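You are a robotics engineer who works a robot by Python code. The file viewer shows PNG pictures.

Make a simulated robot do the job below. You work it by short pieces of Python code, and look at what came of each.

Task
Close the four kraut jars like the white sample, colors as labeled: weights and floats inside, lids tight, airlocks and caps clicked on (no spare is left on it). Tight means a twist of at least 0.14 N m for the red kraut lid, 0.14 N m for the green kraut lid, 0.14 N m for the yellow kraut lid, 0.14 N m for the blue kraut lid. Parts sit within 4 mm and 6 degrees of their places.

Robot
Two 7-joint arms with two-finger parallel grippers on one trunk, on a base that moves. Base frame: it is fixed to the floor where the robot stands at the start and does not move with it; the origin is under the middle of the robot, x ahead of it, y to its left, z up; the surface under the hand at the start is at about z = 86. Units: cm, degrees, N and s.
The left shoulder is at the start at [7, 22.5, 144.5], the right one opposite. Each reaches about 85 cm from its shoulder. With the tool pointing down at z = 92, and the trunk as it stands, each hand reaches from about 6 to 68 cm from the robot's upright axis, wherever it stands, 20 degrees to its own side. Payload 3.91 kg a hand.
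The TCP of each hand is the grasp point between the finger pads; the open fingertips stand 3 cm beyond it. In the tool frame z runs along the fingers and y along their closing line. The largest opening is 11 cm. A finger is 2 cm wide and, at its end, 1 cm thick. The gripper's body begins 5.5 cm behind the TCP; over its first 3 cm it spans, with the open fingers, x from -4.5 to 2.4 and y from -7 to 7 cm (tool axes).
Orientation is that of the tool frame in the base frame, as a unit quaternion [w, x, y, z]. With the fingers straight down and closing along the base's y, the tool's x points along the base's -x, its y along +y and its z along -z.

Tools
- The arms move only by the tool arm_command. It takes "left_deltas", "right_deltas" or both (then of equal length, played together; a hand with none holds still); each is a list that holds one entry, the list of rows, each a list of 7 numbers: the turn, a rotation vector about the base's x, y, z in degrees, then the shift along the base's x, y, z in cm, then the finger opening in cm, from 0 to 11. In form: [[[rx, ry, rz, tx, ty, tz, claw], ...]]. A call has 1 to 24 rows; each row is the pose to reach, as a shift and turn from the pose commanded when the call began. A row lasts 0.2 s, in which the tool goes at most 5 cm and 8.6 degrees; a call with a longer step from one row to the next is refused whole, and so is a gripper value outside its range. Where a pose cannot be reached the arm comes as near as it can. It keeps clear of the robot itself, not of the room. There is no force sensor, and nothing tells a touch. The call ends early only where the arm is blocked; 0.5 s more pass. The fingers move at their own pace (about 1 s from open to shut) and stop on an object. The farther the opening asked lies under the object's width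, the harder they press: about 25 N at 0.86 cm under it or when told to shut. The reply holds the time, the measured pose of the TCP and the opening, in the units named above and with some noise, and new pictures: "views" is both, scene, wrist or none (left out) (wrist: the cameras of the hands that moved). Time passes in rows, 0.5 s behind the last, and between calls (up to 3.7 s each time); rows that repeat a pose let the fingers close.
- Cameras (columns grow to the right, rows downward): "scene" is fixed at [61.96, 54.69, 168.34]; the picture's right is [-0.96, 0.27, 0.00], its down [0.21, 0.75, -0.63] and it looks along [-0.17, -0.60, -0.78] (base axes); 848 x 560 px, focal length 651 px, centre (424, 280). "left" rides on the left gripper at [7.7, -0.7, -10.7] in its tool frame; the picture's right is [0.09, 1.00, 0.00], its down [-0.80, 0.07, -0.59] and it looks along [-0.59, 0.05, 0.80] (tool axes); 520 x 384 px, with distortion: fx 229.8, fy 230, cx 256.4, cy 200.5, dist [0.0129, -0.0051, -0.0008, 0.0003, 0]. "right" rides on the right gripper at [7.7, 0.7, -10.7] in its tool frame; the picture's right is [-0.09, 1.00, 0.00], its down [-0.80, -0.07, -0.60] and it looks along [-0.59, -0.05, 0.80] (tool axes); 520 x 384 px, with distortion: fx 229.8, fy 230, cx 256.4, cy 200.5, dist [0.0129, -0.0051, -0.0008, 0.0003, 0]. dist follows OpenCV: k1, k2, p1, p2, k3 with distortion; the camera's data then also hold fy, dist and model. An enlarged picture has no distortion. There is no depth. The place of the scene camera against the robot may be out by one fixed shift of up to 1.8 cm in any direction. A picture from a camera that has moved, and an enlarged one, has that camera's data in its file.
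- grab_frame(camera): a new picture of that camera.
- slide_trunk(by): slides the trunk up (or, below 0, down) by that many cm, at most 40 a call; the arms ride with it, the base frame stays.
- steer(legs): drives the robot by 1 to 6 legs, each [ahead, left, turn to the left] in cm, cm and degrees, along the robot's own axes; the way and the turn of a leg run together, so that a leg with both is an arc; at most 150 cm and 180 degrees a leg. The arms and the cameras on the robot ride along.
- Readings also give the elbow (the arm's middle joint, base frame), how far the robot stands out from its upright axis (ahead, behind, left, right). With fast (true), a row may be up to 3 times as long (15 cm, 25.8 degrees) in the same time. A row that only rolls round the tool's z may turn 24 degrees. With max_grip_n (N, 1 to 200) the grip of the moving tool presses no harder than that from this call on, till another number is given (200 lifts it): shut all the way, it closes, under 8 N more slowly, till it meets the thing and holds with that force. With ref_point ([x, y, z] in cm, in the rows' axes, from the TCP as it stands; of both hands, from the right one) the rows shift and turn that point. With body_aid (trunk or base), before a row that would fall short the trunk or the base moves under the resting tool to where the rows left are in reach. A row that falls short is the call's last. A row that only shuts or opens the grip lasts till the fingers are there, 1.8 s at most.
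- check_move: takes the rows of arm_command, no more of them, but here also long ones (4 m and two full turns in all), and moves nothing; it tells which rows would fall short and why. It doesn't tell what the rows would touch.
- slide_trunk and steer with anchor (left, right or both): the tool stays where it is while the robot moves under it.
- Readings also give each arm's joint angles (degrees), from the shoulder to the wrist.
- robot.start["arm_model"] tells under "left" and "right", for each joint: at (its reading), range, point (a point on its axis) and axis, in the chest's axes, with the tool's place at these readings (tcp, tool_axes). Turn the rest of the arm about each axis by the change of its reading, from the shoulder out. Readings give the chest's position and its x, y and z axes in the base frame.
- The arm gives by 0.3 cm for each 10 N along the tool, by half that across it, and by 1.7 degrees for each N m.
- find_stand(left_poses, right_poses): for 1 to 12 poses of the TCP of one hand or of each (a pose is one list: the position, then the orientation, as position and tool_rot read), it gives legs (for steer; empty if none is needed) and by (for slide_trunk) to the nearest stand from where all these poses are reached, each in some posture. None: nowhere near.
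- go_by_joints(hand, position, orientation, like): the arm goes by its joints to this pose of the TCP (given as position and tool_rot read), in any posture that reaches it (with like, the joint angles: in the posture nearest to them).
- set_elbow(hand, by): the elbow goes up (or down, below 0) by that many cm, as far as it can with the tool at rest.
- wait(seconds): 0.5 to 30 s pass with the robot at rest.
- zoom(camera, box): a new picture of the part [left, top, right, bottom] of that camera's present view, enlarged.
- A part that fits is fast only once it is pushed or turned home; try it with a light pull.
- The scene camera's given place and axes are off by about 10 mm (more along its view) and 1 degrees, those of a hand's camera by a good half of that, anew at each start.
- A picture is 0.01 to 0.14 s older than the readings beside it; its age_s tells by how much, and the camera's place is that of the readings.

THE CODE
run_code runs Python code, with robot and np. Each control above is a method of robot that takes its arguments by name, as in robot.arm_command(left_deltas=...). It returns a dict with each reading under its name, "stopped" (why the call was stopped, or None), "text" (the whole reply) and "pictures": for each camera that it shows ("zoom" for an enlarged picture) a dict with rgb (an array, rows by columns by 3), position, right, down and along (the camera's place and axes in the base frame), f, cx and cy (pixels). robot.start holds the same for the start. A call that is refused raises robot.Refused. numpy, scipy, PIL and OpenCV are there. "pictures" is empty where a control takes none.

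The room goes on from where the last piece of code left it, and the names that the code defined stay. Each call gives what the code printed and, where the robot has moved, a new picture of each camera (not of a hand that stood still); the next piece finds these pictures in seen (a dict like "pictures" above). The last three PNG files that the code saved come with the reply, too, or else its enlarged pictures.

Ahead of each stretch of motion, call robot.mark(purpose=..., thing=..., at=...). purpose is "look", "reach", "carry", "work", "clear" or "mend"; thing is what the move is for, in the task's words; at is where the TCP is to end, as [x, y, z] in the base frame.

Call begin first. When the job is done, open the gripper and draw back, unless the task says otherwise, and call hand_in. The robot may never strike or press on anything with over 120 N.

Request:
begin()

```text
The code runs in /workdir/runs/start0.
clock: 0.0
left_position: [52.14, 25.16, 118.39]
left_tool_rot: [-0.001, 0.001, 1.0, 0.0]
left_opening: 10.96
left_joint angles: [99.3, 45.4, -103.0, 89.7, -83.6, 6.5, 133.8]
left_elbow: [29.44, 42.65, 147.53]
right_position: [53.73, -21.07, 99.99]
right_tool_rot: [-0.002, 0.001, 1.0, 0.0]
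right_opening: 11.01
right_joint angles: [17.6, -1.7, 4.0, 79.5, -22.2, -97.5, 18.7]
right_elbow: [18.03, -21.73, 116.73]
trunk travel left (down, up): [-94.0, 0.0]
robot x, y, heading: [-0.1, -0.25, -0.2]
stands out: [58.5, 26.5, 50.0, 28.2]
chest position: [0.33, -0.06, 144.71]
chest axes: [[1.0, 0.0, -0.0021], [0.0, 1.0, -0.0003], [0.0021, 0.0003, 1.0]]
at 0 s; pictures: scene, right, left
```

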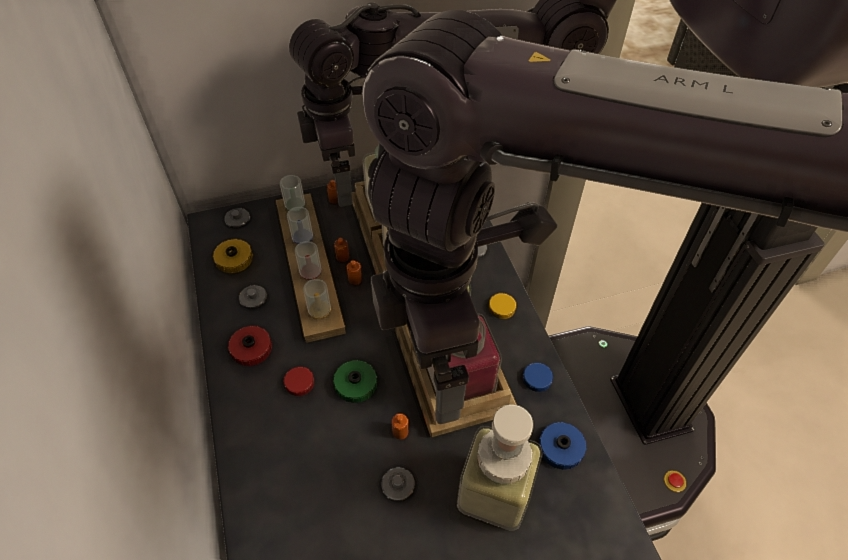

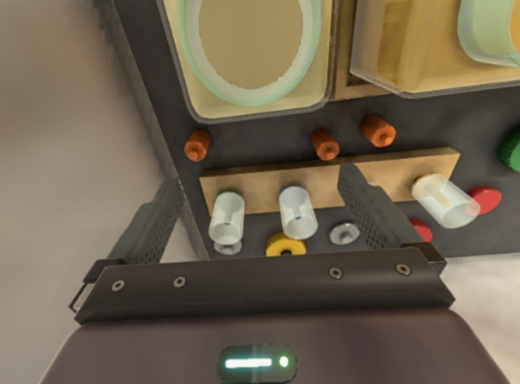

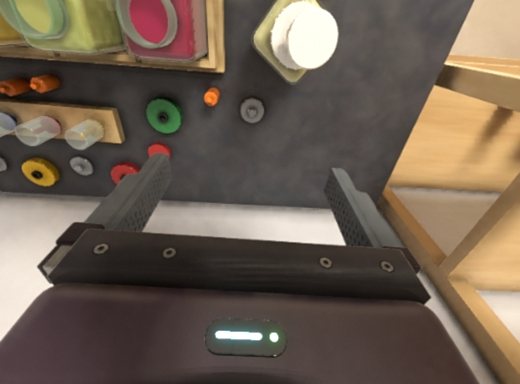

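```python
import numpy as np, cv2, json
from PIL import Image
print(robot.start.keys())
print(robot.start['text'])
print(robot.start['arm_model'])
for k,v in robot.start['pictures'].items():
    print(k,{a:(b if a!='rgb' else b.shape) for a,b in v.items()})
def save(rgb,name,s=1):
    im=Image.fromarray(np.asarray(rgb).astype(np.uint8))
    if s!=1: im=im.resize((int(im.width*s),int(im.height*s)),Image.LANCZOS)
    im.save(name)
z=robot.zoom(camera='scene',box=[440,390,610,540]); save(z['pictures']['zoom']['rgb'],'a.png')
print({a:(b if a!='rgb' else b.shape) for a,b in z['pictures']['zoom'].items()})
z=robot.zoom(camera='scene',box=[190,160,400,350]); save(z['pictures']['zoom']['rgb'],'b.png')
z=robot.zoom(camera='scene',box=[210,320,450,510]); save(z['pictures']['zoom']['rgb'],'c.png')
```

```text
dict_keys(['stopped', 'text', 'clock', 'left_position', 'left_tool_rot', 'left_opening', 'left_joint angles', 'left_elbow', 'right_position', 'right_tool_rot', 'right_opening', 'right_joint angles', 'right_elbow', 'trunk travel left (down, up)', 'robot x, y, heading', 'stands out', 'chest position', 'chest axes', 'pictures', 'arm_model'])
clock: 0.0
left_position: [52.14, 25.16, 118.39]
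left_tool_rot: [-0.001, 0.001, 1.0, 0.0]
left_opening: 10.96
left_joint angles: [99.3, 45.4, -103.0, 89.7, -83.6, 6.5, 133.8]
left_elbow: [29.44, 42.65, 147.53]
right_position: [53.73, -21.07, 99.99]
right_tool_rot: [-0.002, 0.001, 1.0, 0.0]
right_opening: 11.01
right_joint angles: [17.6, -1.7, 4.0, 79.5, -22.2, -97.5, 18.7]
right_elbow: [18.03, -21.73, 116.73]
trunk travel left (down, up): [-94.0, 0.0]
robot x, y, heading: [-0.1, -0.25, -0.2]
stands out: [58.5, 26.5, 50.0, 28.2]
chest position: [0.33, -0.06, 144.71]
chest axes: [[1.0, 0.0, -0.0021], [0.0, 1.0, -0.0003], [0.0021, 0.0003, 1.0]]
{'left': {'at': [99.3, 45.44, -103.04, 89.65, -83.61, 6.51, 133.84], 'range': [[-66.0, 170.0], [-23.0, 147.0], [-147.0, 147.0], [2.0, 144.0], [-84.0, 84.0], [-115.0, 115.0], [-172.0, 172.0]], 'point': [[6.69, 15.45, -0.16], [6.69, 22.45, -0.15], [12.92, 28.86, 0.88], [28.9, 42.46, 3.08], [50.97, 24.54, 0.22], [51.58, 25.15, -7.23], [51.6, 25.15, -12.73]], 'axis': [[0.0, -1.0, -0.0003], [-0.1637, -0.0003, 0.9865], [-0.6922, -0.7125, -0.1151], [0.0009, 0.1586, -0.9873], [-0.6878, -0.7166, -0.1158], [-0.7213, 0.6926, -0.0021], [-0.0032, -0.0002, 1.0]], 'slides': [False, False, False, False, False, False, False], 'tcp': [51.64, 25.16, -26.23], 'tool_axes': [[-1.0, -0.0001, -0.0032], [-0.0001, 1.0, 0.0002], [0.0032, 0.0002, -1.0]]}, 'right': {'at': [17.64, -1.69, 4.03, 79.49, -22.24, -97.46, 18.73], 'range': [[-66.0, 170.0], [-23.0, 147.0], [-147.0, 147.0], [2.0, 144.0], [-84.0, 84.0], [-115.0, 115.0], [-172.0, 172.0]], 'point': [[6.69, -15.55, -0.17], [6.69, -22.55, -0.17], [9.44, -22.28, -8.74], [17.74, -21.79, -28.12], [46.22, -23.52, -26.59], [53.26, -21.14, -25.59], [53.27, -21.13, -31.09]], 'axis': [[0.0, -1.0, -0.0003], [-0.9524, 0.0001, -0.305], [0.3048, 0.0299, -0.9519], [-0.058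, -0.9971, -0.0499], [0.1263, 0.0422, -0.9911], [0.3211, -0.947, 0.0006], [0.0033, 0.0005, -1.0]], 'slides': [False, False, False, False, False, False, False], 'tcp': [53.32, -21.13, -44.59], 'tool_axes': [[-1.0, 0.0, -0.0033], [0.0, 1.0, 0.0005], [0.0033, 0.0005, -1.0]]}}
scene {'position': array([ 61.96,  54.69, 168.34]), 'right': array([-0.9616,  0.2745,  0.    ]), 'down': array([ 0.2136,  0.7482, -0.6281]), 'along': array([-0.1724, -0.604 , -0.7781]), 'f': 651.4, 'cx': 424.0, 'cy': 280.0, 'age_s': 0.059, 'rgb': (560, 848, 3)}
right {'position': array([ 46.12, -20.33, 110.92]), 'right': array([ 0.0879,  0.9961, -0.0011]), 'down': array([ 0.802 , -0.07  ,  0.5933]), 'along': array([ 0.5909, -0.053 , -0.805 ]), 'f': 229.8, 'cx': 256.4, 'cy': 200.5, 'fy': 230.0, 'dist': array([ 0.0129, -0.0051, -0.0008,  0.0003,  0.    ]), 'model': 'radial', 'age_s': 0.046, 'rgb': (384, 520, 3)}
left {'position': array([ 44.41,  24.43, 129.17]), 'right': array([-0.088 ,  0.9961, -0.0012]), 'down': array([0.8009, 0.0715, 0.5945]), 'along': array([ 0.5923,  0.0514, -0.8041]), 'f': 229.8, 'cx': 256.4, 'cy': 200.5, 'fy': 230.0, 'dist': array([ 0.0129, -0.0051, -0.0008,  0.0003,  0.    ]), 'model': 'radial', 'age_s': 0.02, 'rgb': (384, 520, 3)}
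{'position': array([ 61.96,  54.69, 168.34]), 'right': array([-0.9616,  0.2745,  0.    ]), 'down': array([ 0.2136,  0.7482, -0.6281]), 'along': array([-0.1724, -0.604 , -0.7781]), 'f': 2431.8, 'cx': 46.9, 'cy': -410.7, 'age_s': 0.059, 'rgb': (560, 848, 3)}
at 0 s; pictures: a.png, b.png, c.png
```

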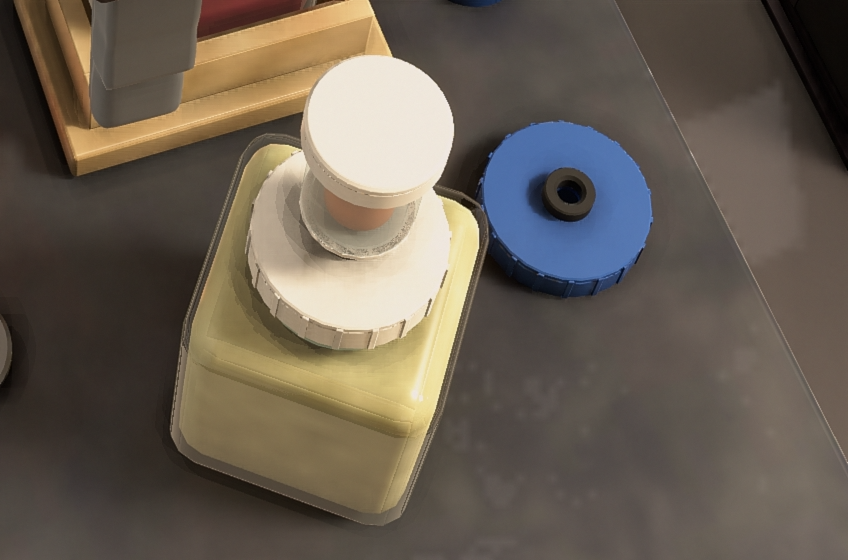

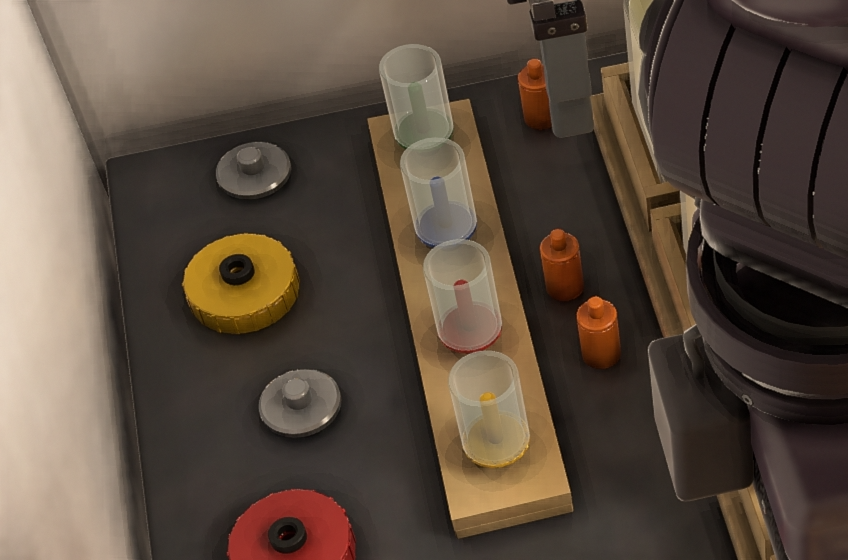

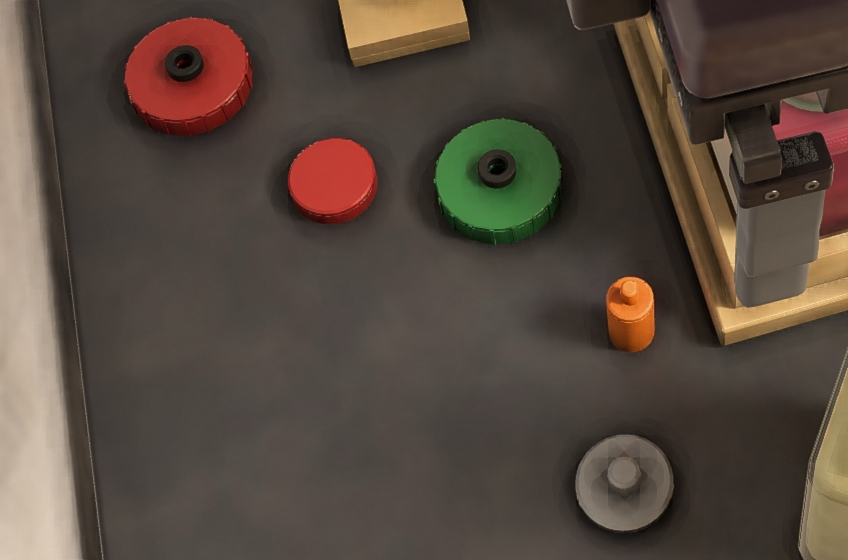

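```python
def zoom(cam,box,name):
    z=robot.zoom(camera=cam,box=box)['pictures']['zoom']; save(z['rgb'],name); return z
zl1=zoom('left',[0,0,180,130],'a.png')
zl2=zoom('left',[170,0,350,130],'b.png')
zs=zoom('scene',[400,230,600,440],'c.png')
print({a:(b if a!='rgb' else b.shape) for a,b in zl1.items()})
```

```text
{'position': array([ 44.41,  24.43, 129.17]), 'right': array([-0.088 ,  0.9961, -0.0012]), 'down': array([0.8009, 0.0715, 0.5945]), 'along': array([ 0.5923,  0.0514, -0.8041]), 'f': 667.1, 'cx': 740.1, 'cy': 576.9, 'age_s': 0.02, 'rgb': (385, 520, 3)}
at 0 s; pictures: a.png, b.png, c.png
```

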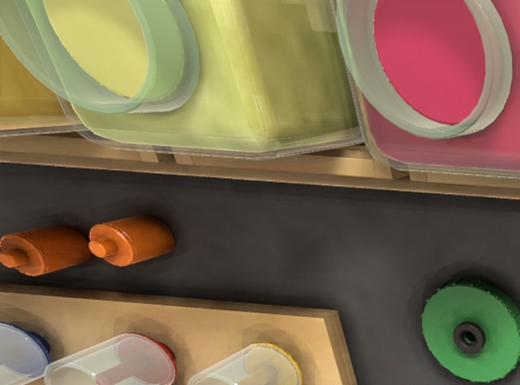

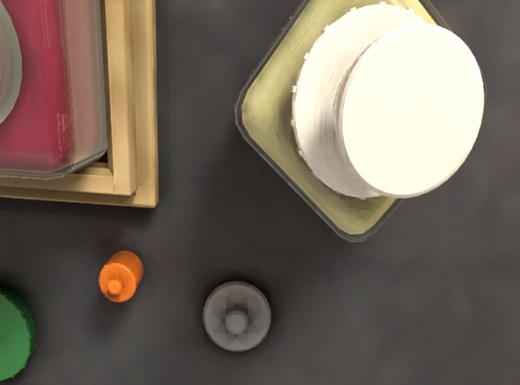

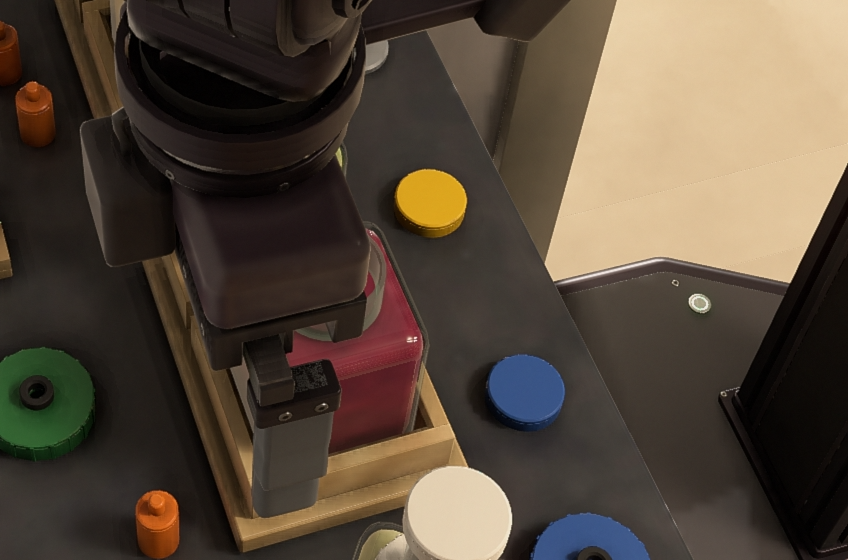

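```python
zr1=zoom('right',[140,0,380,170],'a.png')
zr2=zoom('right',[300,0,520,170],'b.png')
zr3=zoom('right',[170,110,390,270],'c.png')
```

```text
at 0 s; pictures: a.png, b.png, c.png
```

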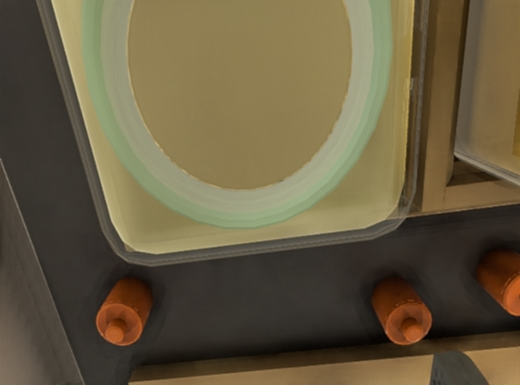

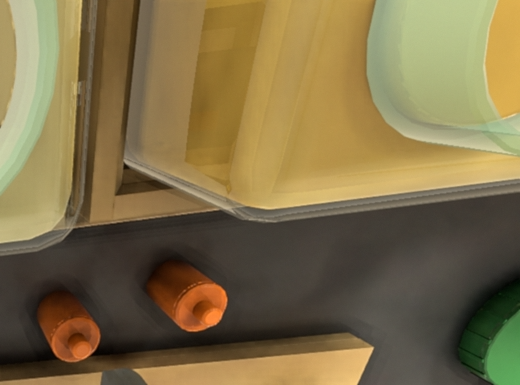

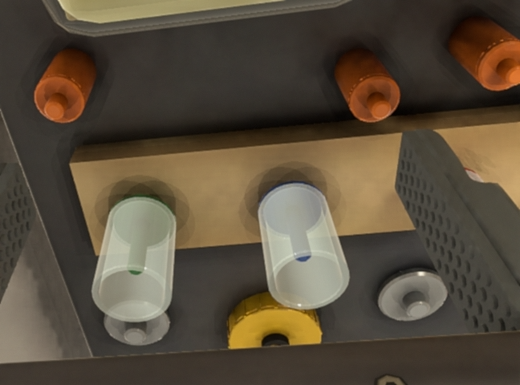

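```python
from scipy.spatial.transform import Rotation as Rot
def ray(p,u,v):
    if 'dist' in p and p['dist'] is not None:
        K=np.array([[p['f'],0,p['cx']],[0,p.get('fy',p['f']),p['cy']],[0,0,1]])
        x,y=cv2.undistortPoints(np.array([[[u,v]]],float),K,np.array(p['dist'],float))[0,0]
    else:
        x=(u-p['cx'])/p['f']; y=(v-p['cy'])/p['f']
    d=np.array(p['along'])+x*np.array(p['right'])+y*np.array(p['down'])
    return np.array(p['position'],float),d/np.linalg.norm(d)
def onz(p,u,v,z):
    o,d=ray(p,u,v); return o+d*(z-o[2])/d[2]
def proj(p,P):
    P=np.atleast_2d(np.array(P,float))-np.array(p['position'])
    X=P@np.array(p['right']);Y=P@np.array(p['down']);Z=P@np.array(p['along'])
    x=X/Z;y=Y/Z
    if 'dist' in p and p['dist'] is not None:
        k1,k2,p1,p2,k3=p['dist'];r2=x*x+y*y
        s=1+k1*r2+k2*r2**2+k3*r2**3
        x,y=x*s+2*p1*x*y+p2*(r2+2*x*x),y*s+p1*(r2+2*y*y)+2*p2*x*y
    return np.stack([p['cx']+p['f']*x,p['cy']+p.get('fy',p['f'])*y],1)
def tri(obs):
    A=np.zeros((3,3));b=np.zeros(3)
    R=[ray(*o) for o in obs]
    for o,d in R:
        M=np.eye(3)-np.outer(d,d);A+=M;b+=M@o
    P=np.linalg.solve(A,b)
    return P,[round(float(np.linalg.norm(np.cross(P-o,d))),2) for o,d in R]
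np.set_printoptions(precision=2,suppress=True,linewidth=150)
S0=robot.start['pictures']['scene'];L0=robot.start['pictures']['left'];R0=robot.start['pictures']['right']
print('green lid',tri([(S0,355,376.5),(L0,162,117)]))
print('weight A',tri([(S0,397.5,480),(L0,251.7,111.5)]))
print('float A',tri([(S0,399.5,419),(L0,210,99)]))
print('yellow lid',tri([(S0,232,251),(L0,37,175),(R0,286,252)]))
print('weight B',tri([(S0,252,293),(L0,80,167),(R0,345,235)]))
print('sample cap',tri([(S0,513,424),(L0,313,38)]))
print('float B',tri([(S0,354,264),(L0,34,85),(R0,387,133)]))
print('float C',tri([(S0,341,241),(R0,329,155)]))
print('float D',tri([(S0,333,183),(R0,193,155)]))
for n,u,v,z in [('bluelid',563,441,89),('bluecap',538,375,87.5),('yellowcap',502,304,87.5),('redcap',299,379,87.5),('redlid',249,341,89),('wC',237,214,88),('wD',480,249,87),('corner',190,214,86),('edge',552,340,86),('edge2',660,558,86),('back',222,558,86),('rack',431,436,86),('al_y',316.5,291,96),('al_g',290.5,183,96)]:
    print(n,onz(S0,u,v,z))
```

```text
green lid (array([58.02,  8.82, 90.08]), [1.01, 1.01])
weight A (array([55.91, 24.06, 89.75]), [0.79, 0.79])
float A (array([53.89, 17.6 , 92.54]), [0.84, 0.84])
yellow lid (array([ 72.14, -18.78,  89.16]), [1.73, 1.17, 0.62])
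weight B (array([ 70.14, -10.35,  88.21]), [1.59, 1.28, 0.37])
sample cap (array([ 44.85,  28.5 , 108.2 ]), [0.31, 0.31])
float B (array([54.36, -9.67, 91.17]), [1.23, 1.19, 0.06])
float C (array([ 55.4 , -14.98,  92.74]), [0.2, 0.2])
float D (array([ 54.03, -26.39,  94.19]), [0.54, 0.54])
bluelid [34.35 24.05 89.  ]
bluecap [33.19 13.16 87.5 ]
yellowcap [33.74 -0.15 87.5 ]
redcap [66.09  4.44 87.5 ]
redlid [72.   -2.92 89.  ]
wC [ 71.18 -30.61  88.  ]
wD [ 33.13 -12.28  87.  ]
corner [ 79.41 -35.02  86.  ]
edge [28.31  7.3  86.  ]
edge2 [28.15 40.11 86.  ]
back [79.04 25.58 86.  ]
rack [50.29 17.28 86.  ]
al_y [61.03 -3.7  96.  ]
al_g [ 61.21 -26.85  96.  ]
at 0 s; pictures: none, as the robot has not moved
```

```python
import time
t=time.time()
for i in range(4):
    g=robot.grab_frame(camera='left')
    print({k:v for k,v in g.items() if k!='pictures'})
    p=g['pictures']['left'];print(p['position'],p['right'],p['along'])
print(time.time()-t)
z=zoom('left',[90,140,210,230],'a.png');print({a:(b if a!='rgb' else b.shape) for a,b in z.items()})
z=zoom('left',[300,150,420,240],'b.png')
z=zoom('scene',[400,320,520,440],'c.png')
```

```text
{'stopped': None, 'text': 'taken', 'taken': ''}
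[ 44.41  24.43 129.17] [-0.09  1.   -0.  ] [ 0.59  0.05 -0.8 ]
{'stopped': None, 'text': 'taken', 'taken': ''}
[ 44.41  24.43 129.17] [-0.09  1.   -0.  ] [ 0.59  0.05 -0.8 ]
{'stopped': None, 'text': 'taken', 'taken': ''}
[ 44.41  24.43 129.17] [-0.09  1.   -0.  ] [ 0.59  0.05 -0.8 ]
{'stopped': None, 'text': 'taken', 'taken': ''}
[ 44.41  24.43 129.17] [-0.09  1.   -0.  ] [ 0.59  0.05 -0.8 ]
1.70969557762146
{'position': array([ 44.41,  24.43, 129.17]), 'right': array([-0.09,  1.  , -0.  ]), 'down': array([0.8 , 0.07, 0.59]), 'along': array([ 0.59,  0.05, -0.8 ]), 'f': 986.0, 'cx': 714.6, 'cy': 258.6, 'age_s': 0.02, 'rgb': (385, 520, 3)}
at 0 s; pictures: a.png, b.png, c.png
```

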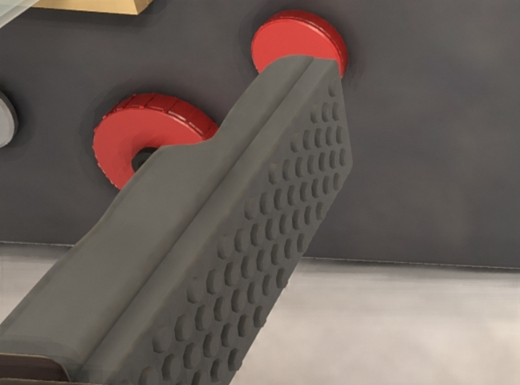

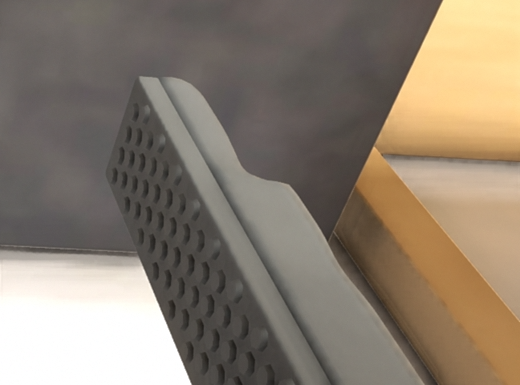

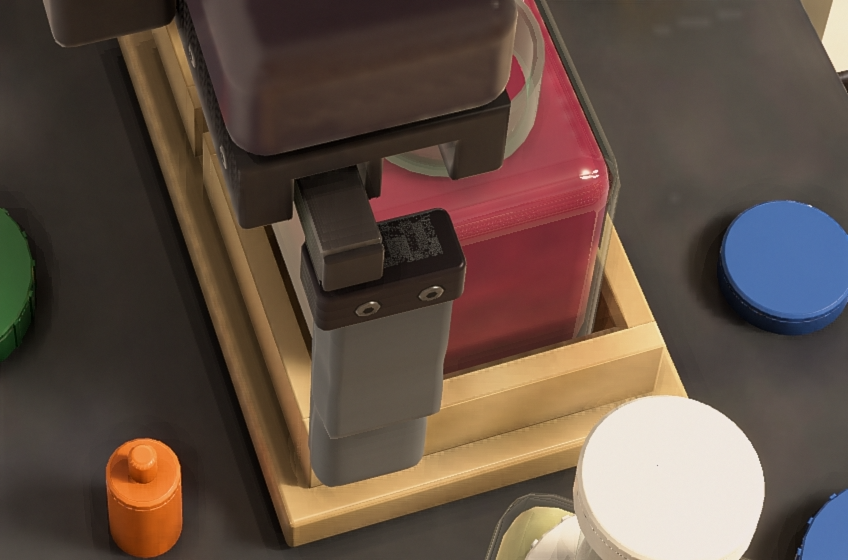

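```python
import pickle,os
last=dict(robot.start)
def q2R(q): return Rot.from_quat([q[1],q[2],q[3],q[0]])
def R2q(R):
    q=R.as_quat(); return [float(q[3]),float(q[0]),float(q[1]),float(q[2])]
SH={}   # stored shots
def mosaic(cam,name,box=None,k=4):
    W,H=(848,560) if cam=='scene' else (520,384)
    f0,cx0,cy0=(651.4,424,280) if cam=='scene' else (230.,256.4,200.5)
    if box is None: box=[0,0,W,H] if cam=='scene' else [0,0,520,288]
    tw,th=W/k,H/k
    nx=int(np.ceil((box[2]-box[0])/(tw*0.96)-1e-6)) if box[2]-box[0]>tw else 1
    ny=int(np.ceil((box[3]-box[1])/(th*0.96)-1e-6)) if box[3]-box[1]>th else 1
    xs=np.linspace(box[0],box[2]-tw,nx) if nx>1 else [np.clip((box[0]+box[2]-tw)/2,0,W-tw)]
    ys=np.linspace(box[1],box[3]-th,ny) if ny>1 else [np.clip((box[1]+box[3]-th)/2,0,H-th)]
    F=f0*k; CX=(cx0-box[0])*k; CY=(cy0-box[1])*k
    ow,oh=int((box[2]-box[0])*k),int((box[3]-box[1])*k)
    acc=np.zeros((oh,ow,3),np.float32);wt=np.zeros((oh,ow),np.float32)
    for y in ys:
        for x in xs:
            z=robot.zoom(camera=cam,box=[int(round(x)),int(round(y)),int(round(x+tw)),int(round(y+th))])['pictures']['zoom']
            s=F/z['f']
            M=np.array([[s,0,CX-0.5-s*(z['cx']-0.5)],[0,s,CY-0.5-s*(z['cy']-0.5)]])
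            im=z['rgb'].astype(np.float32);h,w=im.shape[:2]
            wy=np.minimum(np.arange(h)+0.5,h-np.arange(h)-0.5).clip(0,12);wx=np.minimum(np.arange(w)+0.5,w-np.arange(w)-0.5).clip(0,12)
            w2=np.outer(wy,wx).astype(np.float32)
            ww=cv2.warpAffine(w2,M,(ow,oh))
            acc+=cv2.warpAffine(im,M,(ow,oh),flags=cv2.INTER_CUBIC,borderMode=cv2.BORDER_REPLICATE)*ww[...,None];wt+=ww
    rgb=(acc/np.maximum(wt,1e-6)[...,None]).clip(0,255).astype(np.uint8)
    p=dict(rgb=rgb,position=np.array(z['position']),right=np.array(z['right']),down=np.array(z['down']),along=np.array(z['along']),f=F,cx=CX-0.5,cy=CY-0.5,cam=cam,name=name)
    if cam!='scene':
        p['tcp']=np.array(last[cam+'_position'],float);p['q']=np.array(last[cam+'_tool_rot'],float);p['open']=last[cam+'_opening']
    p['read']={k_:v for k_,v in last.items() if k_ not in('pictures','text','arm_model')}
    SH[name]=p
    os.makedirs('shots',exist_ok=True);pickle.dump(p,open('shots/%s.pkl'%name,'wb'))
    return p
t=time.time()
mosaic('scene','S0',[150,130,650,560]);mosaic('left','L0');mosaic('right','R0')
print(time.time()-t)
save(SH['S0']['rgb'],'a.png');save(SH['L0']['rgb'],'b.png');save(SH['R0']['rgb'],'c.png')
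```

```text
41.32885694503784
at 0 s; pictures: a.png
```

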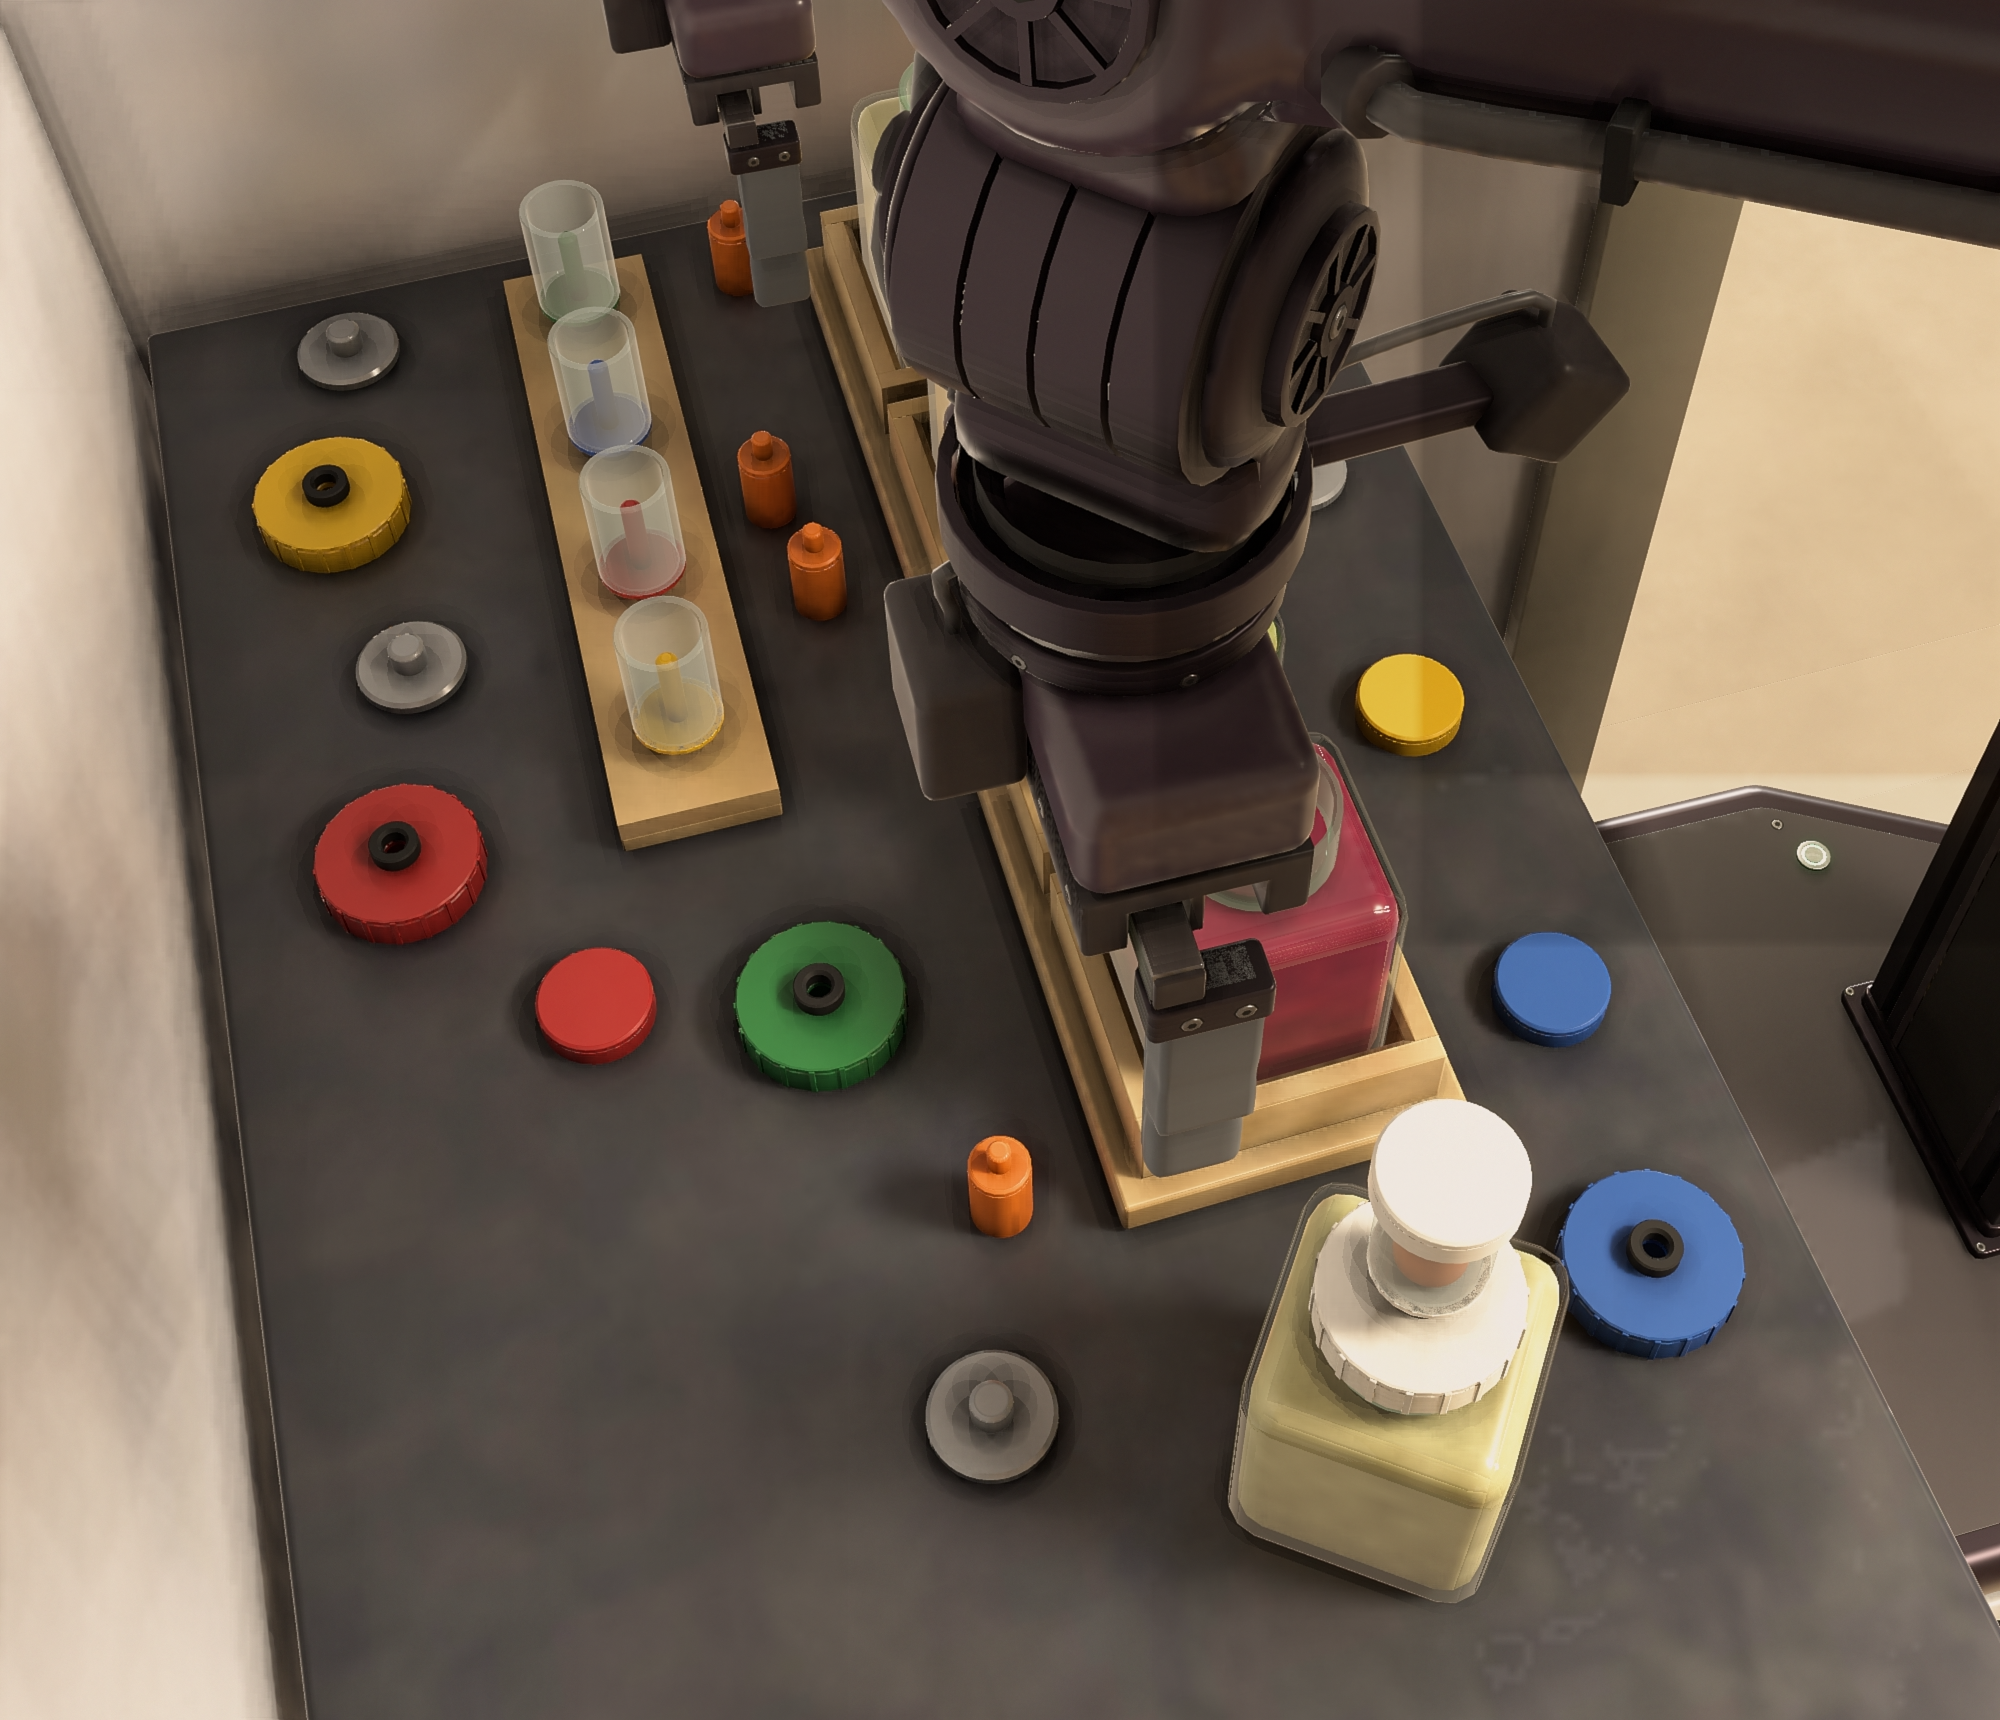

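View /workdir/runs/start0/b.png

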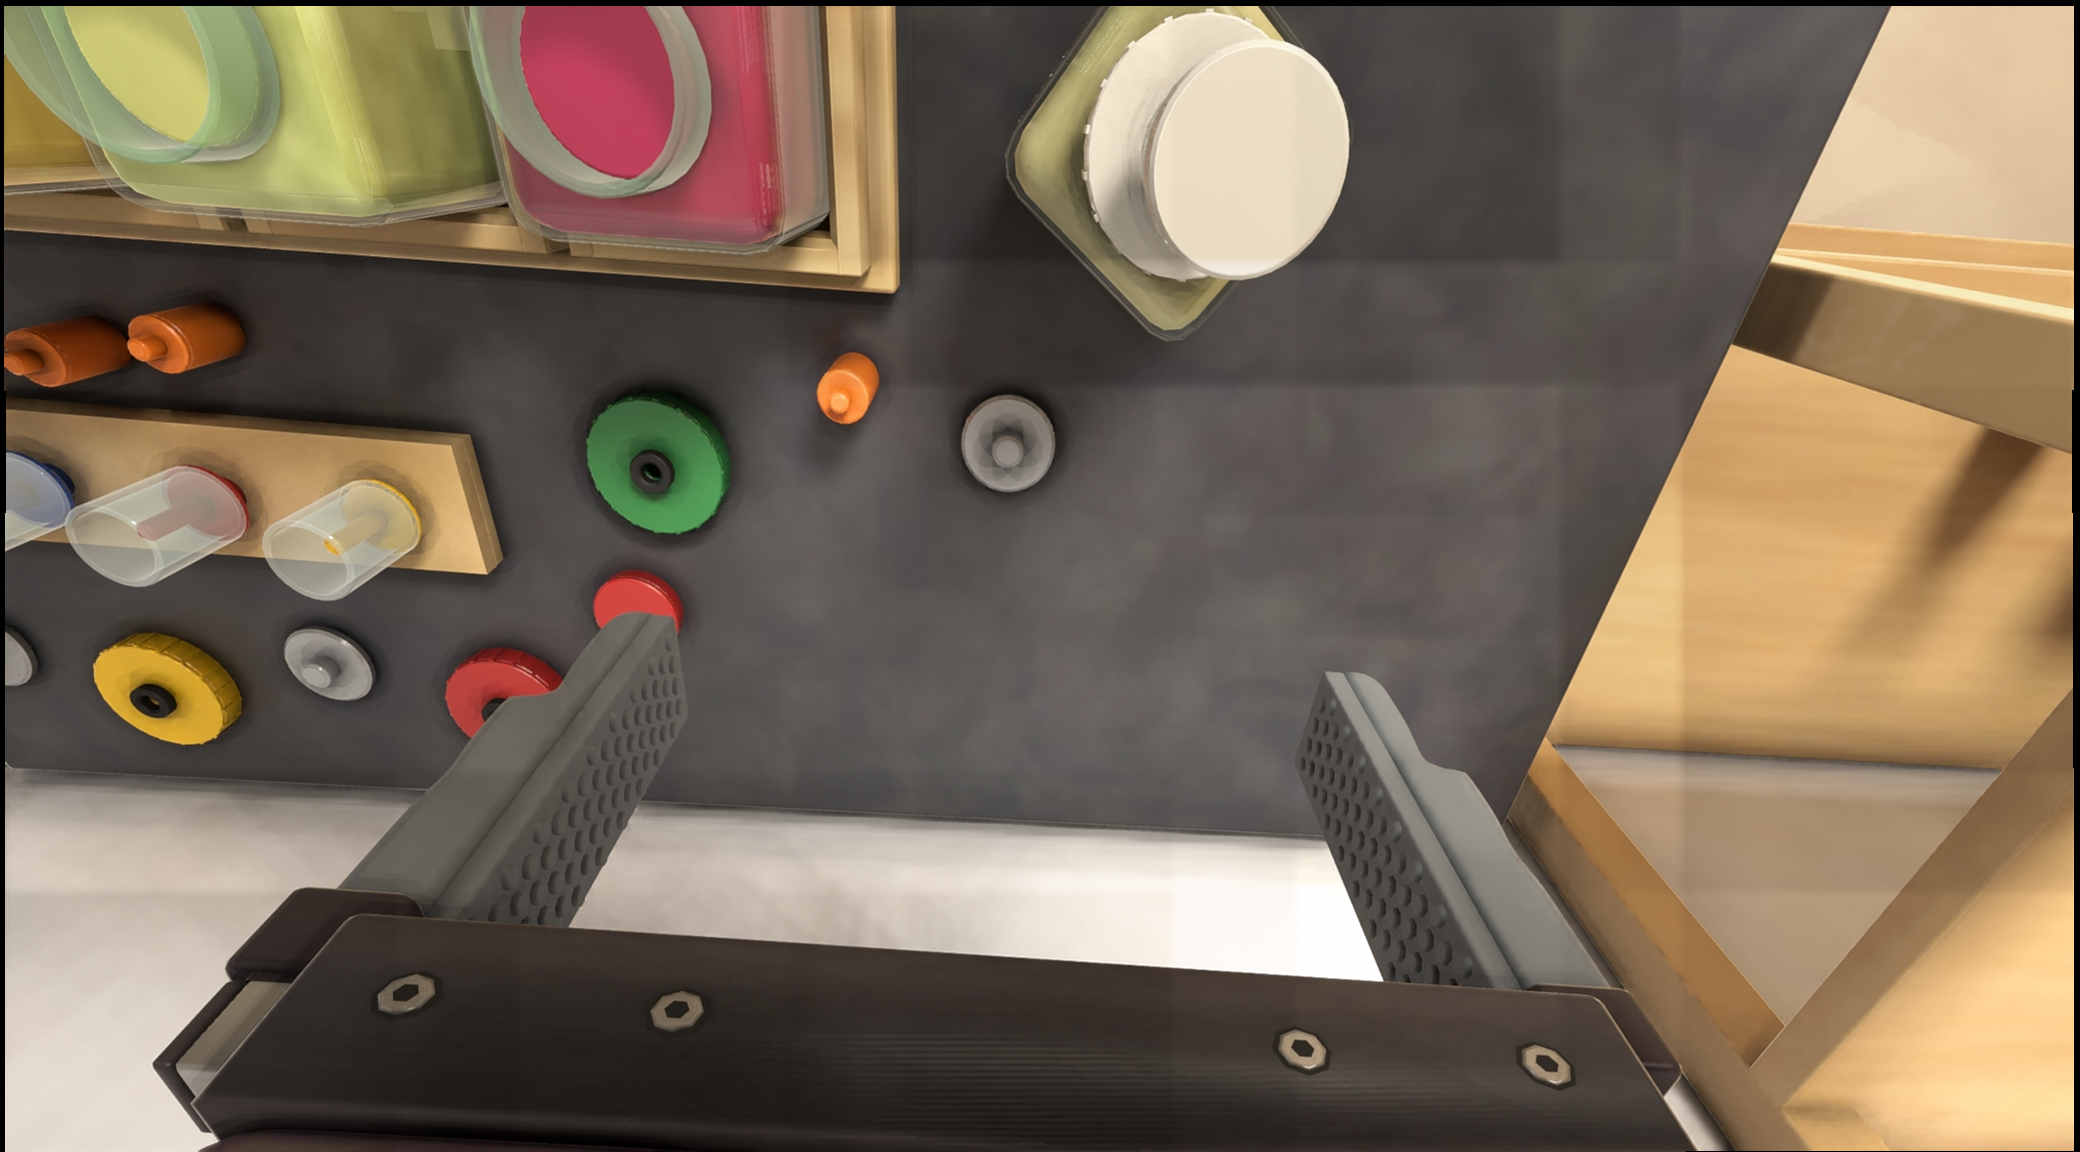

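View /workdir/runs/start0/c.png

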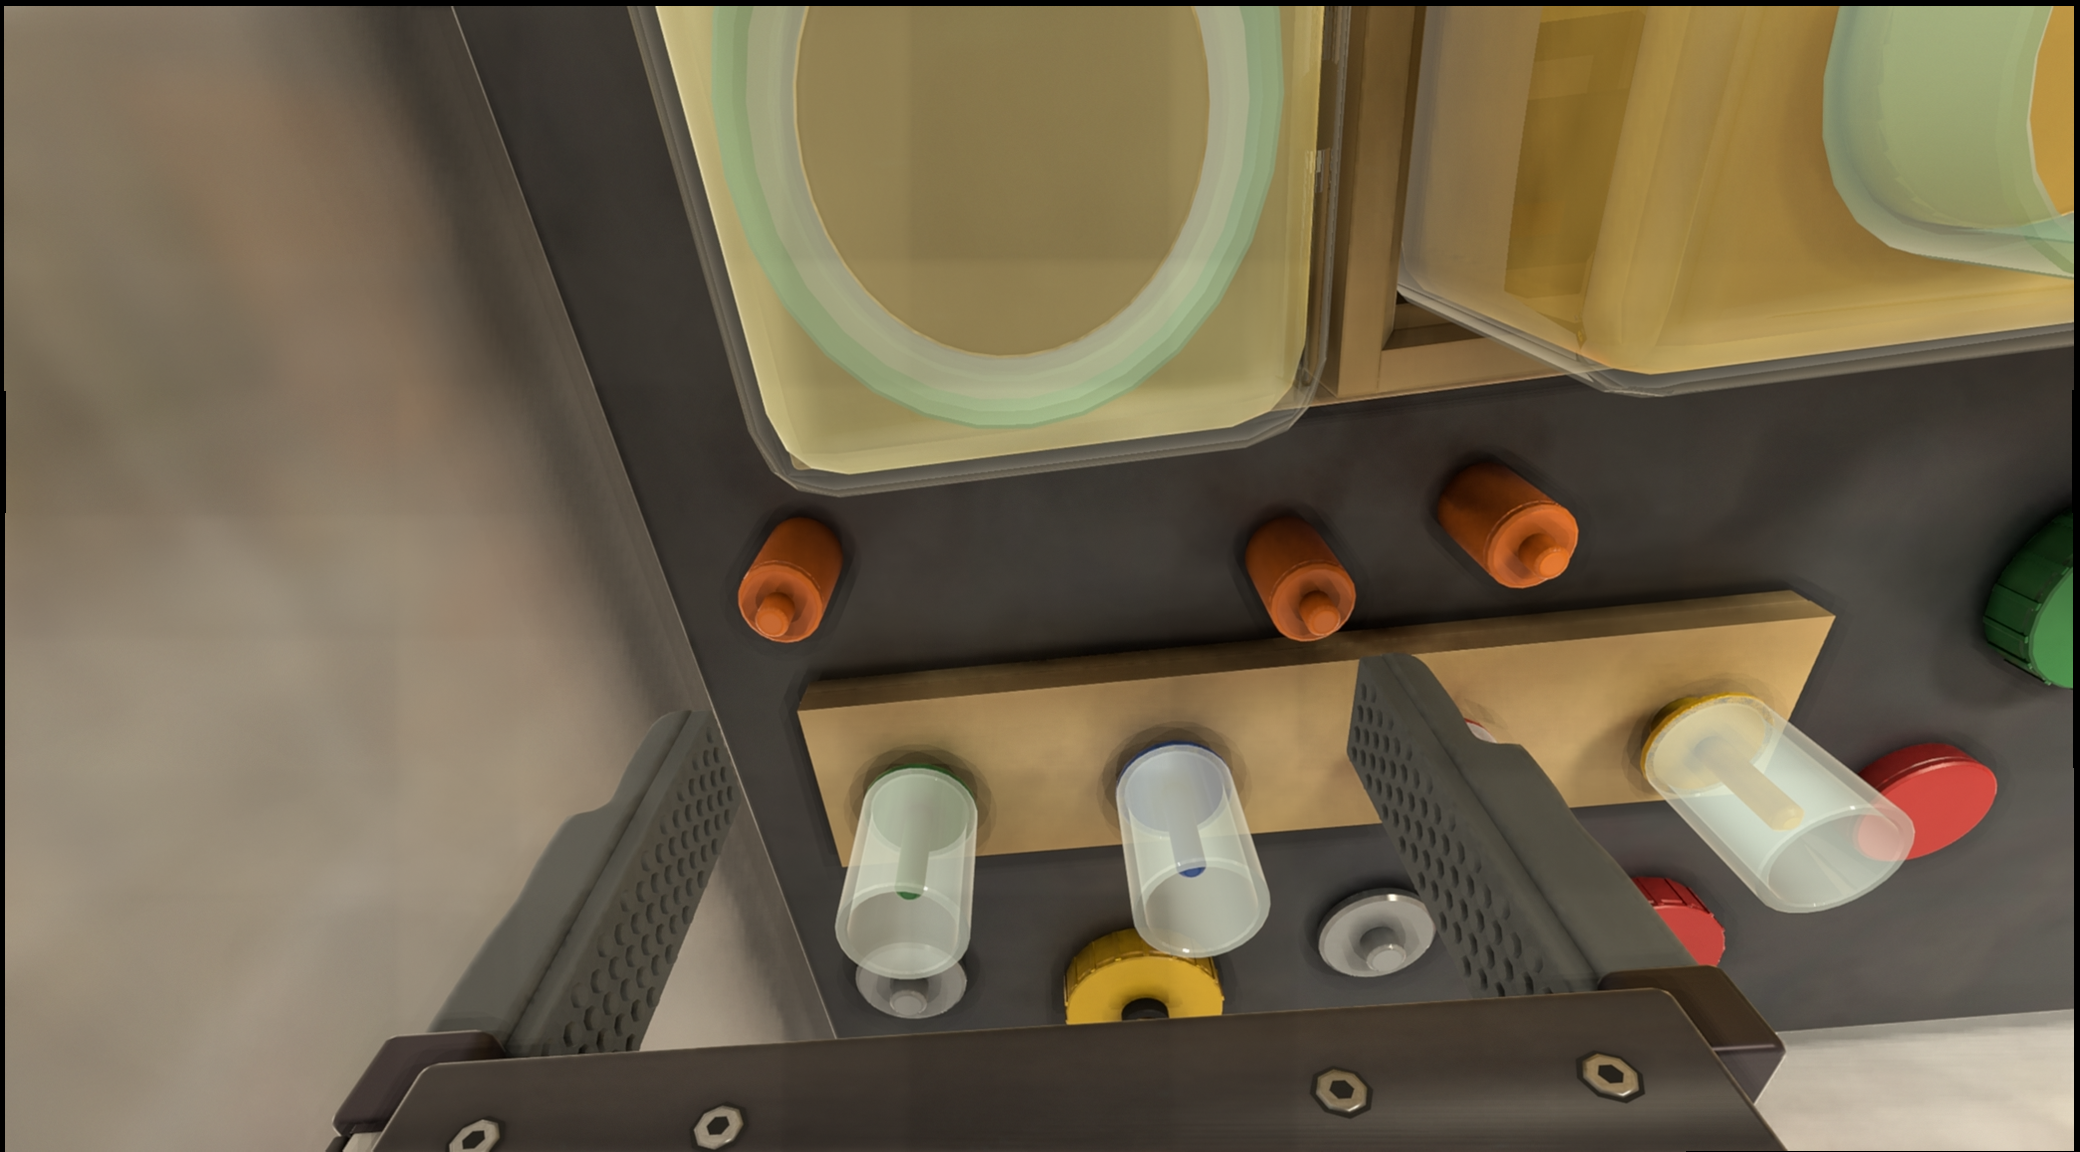

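```python
from scipy.optimize import least_squares
CAL={'scene':np.zeros(6),'left':np.zeros(6),'right':np.zeros(6)}  # rotvec(deg), shift(cm); hand cams: in tool frame
DP={}  # per-shot pose corrections
def C(p,cal=None,dp=None):
    if isinstance(p,str): p=SH[p]
    cal=(CAL if cal is None else cal)[p['cam']]
    R=np.array([p['right'],p['down'],p['along']]).T; o=np.array(p['position'],float)
    dR=Rot.from_rotvec(cal[:3],degrees=True).as_matrix()
    if p['cam']=='scene':
        R=dR@R;o=o+cal[3:]
    else:
        T=q2R(p['q']).as_matrix()
        R=T@dR@T.T@R;o=o+T@cal[3:]
        d=(DP if dp is None else dp).get(p['name'])
        if d is not None:
            E=Rot.from_rotvec(d[:3],degrees=True).as_matrix()
            R=E@R;o=p['tcp']+E@(o-p['tcp'])+d[3:]
    return dict(rgb=p['rgb'],position=o,right=R[:,0],down=R[:,1],along=R[:,2],f=p['f'],cx=p['cx'],cy=p['cy'])
PT={ # name: list of (shot,u,v)
'gl':[('S0',819.5,986),('L0',651,472)],
'yl':[('S0',326,482.5),('L0',150,703)],
'wA':[('S0',991,1399),('L0',1007.5,452)],
'wB':[('S0',404.5,647),('L0',315,673),('R0',1387,959)],
'wC':[('S0',343,331),('R0',908,1004)],
'fA':[('S0',998.5,1150),('L0',839,403)],
'fB':[('S0',813,532),('L0',139,349),('R0',1552,563)],
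'fC':[('S0',762,440),('L0',14,362),('R0',1323,621)],
'fD':[('S0',729,208),('R0',771,624)],
'b1':[('S0',617,826),('L0',487,574)],
'b2':[('S0',779,790),('L0',449,434),('R0',1834,617)],
'b3':[('S0',504,282),('R0',842,866)],
'b4':[('S0',641,255),('R0',798,712)],
'rk':[('S0',1124,1199),('L0',895,290)],
'tc':[('S0',149,338),('L0',10,767)],
}
FING=[('L0',(1,-1),673,617),('L0',(-1,-1),688,716),('L0',(1,1),1326,672),('L0',(-1,1),1295,765),
('R0',(1,-1),711,711),('R0',(-1,-1),742,797),('R0',(1,1),1360,658),('R0',(-1,1),1347,750)]
for s,(a,b),u,v in FING:
    p=SH[s];P=p['tcp']+q2R(p['q']).apply([a,b*5.5,3]);print(s,proj(C(s),P)[0],u,v)
names=list(PT)
def unpack(x):
    cal={'scene':x[0:6],'left':x[6:12],'right':x[12:18]}
    return cal,x[18:21],x[21:].reshape(-1,3)
def res(x):
    cal,fg,P=unpack(x);r=[]
    cs={s:C(s,cal) for s in ['S0','L0','R0']}
    for n,Q in zip(names,P):
        for s,u,v in PT[n]: r+=list((proj(cs[s],Q)[0]-[u,v])/2)
    for s,(a,b),u,v in FING:
        p=SH[s];Q=p['tcp']+q2R(p['q']).apply([a*fg[0],b*fg[1],fg[2]]);r+=list((proj(cs[s],Q)[0]-[u,v])/2)
    r+=list(cal['scene']/[1,1,1,1.5,1.5,1.5])+list(cal['left']/[.5,.5,.5,.4,.4,.4])+list(cal['right']/[.5,.5,.5,.4,.4,.4])+list((fg-[1,5.5,3])/[.1,.05,.1])
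    Z=dict(zip(names,P[:,2]))
    for g in (['gl','yl'],['wA','wB','wC'],['fA','fB','fC','fD'],['b1','b2','b3','b4']):
        r+=[(Z[a]-Z[g[0]])/0.02 for a in g[1:]]
    return np.array(r)
x0=np.r_[np.zeros(18),1,5.5,3,np.concatenate([tri([(C(s),u,v) for s,u,v in PT[n]])[0] for n in names])]
sol=least_squares(res,x0,loss='soft_l1');cal,fg,P=unpack(sol.x)
print(cal,fg,np.sqrt(np.mean(sol.fun**2)));print(sol.fun)
for n,Q in zip(names,P):print(n,Q)
CAL.update(cal)
```

```text
L0 [694.4  605.48] 673 617
L0 [708.6 712. ] 688 716
L0 [1361.78  660.92] 1326 672
L0 [1327.67  759.75] 1295 765
R0 [690.12 649.92] 711 711
R0 [723.58 749.29] 742 797
R0 [1355.61  597.54] 1360 658
R0 [1340.99  704.31] 1347 750
{'scene': array([ 1.1 ,  0.19,  0.4 , -0.16,  0.87, -0.24]), 'left': array([-0.1 , -0.39, -0.29,  0.39,  0.38, -0.14]), 'right': array([-0.06,  0.12,  0.29,  0.9 , -0.11,  0.23])} [0.95 5.49 2.99] 0.6150359928865468
[ 0.05 -0.31  0.31  0.11 -0.19  0.2  -0.13 -0.28 -0.36 -0.01  0.18 -0.48  0.77  0.2  -0.04  0.47 -0.18  0.4  -0.1  -0.03  0.02 -0.13 -0.3   0.01
  0.11 -0.35 -0.16  0.21  0.11 -0.56 -0.1   0.15 -0.18  0.16 -0.46 -0.    0.23  0.05 -0.17 -0.08  0.04 -0.11 -0.21 -0.    0.07 -0.31  0.11 -0.98
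  0.48  4.48  0.02 -0.64  0.13 -0.1   0.05  0.13 -0.06  0.33 -0.14 -0.05  1.13  0.43 -1.09  0.88  0.02 -0.24  0.22 -0.05  0.04  0.1  -0.28 -0.41
 -0.07  0.68  0.44 -0.53  0.33 -0.82 -0.14  0.33 -0.04 -0.37 -0.17  1.16  1.1   0.19  0.4  -0.11  0.58 -0.16 -0.21 -0.79 -0.59  0.98  0.95 -0.34
 -0.13  0.25  0.58  2.26 -0.27  0.57 -0.54 -0.18 -0.05  0.03 -0.04  0.02  0.07 -0.1   0.01 -0.04 -0.03  0.05]
gl [58.32  9.5  87.87]
yl [ 72.79 -18.3   87.87]
wA [56.13 25.17 87.21]
wB [70.67 -9.66 87.21]
wC [ 71.39 -27.32  87.21]
fA [54.06 18.22 89.98]
fB [54.59 -8.91 89.99]
fC [ 55.58 -14.09  89.98]
fD [ 54.4  -27.54  89.98]
b1 [64.12  0.71 87.34]
b2 [58.04  0.63 87.34]
b3 [ 64.36 -28.33  87.34]
b4 [ 58.4  -28.38  87.35]
rk [50.21 20.12 87.97]
tc [ 79.72 -30.86  85.49]
at 0 s; pictures: none, as the robot has not moved
```

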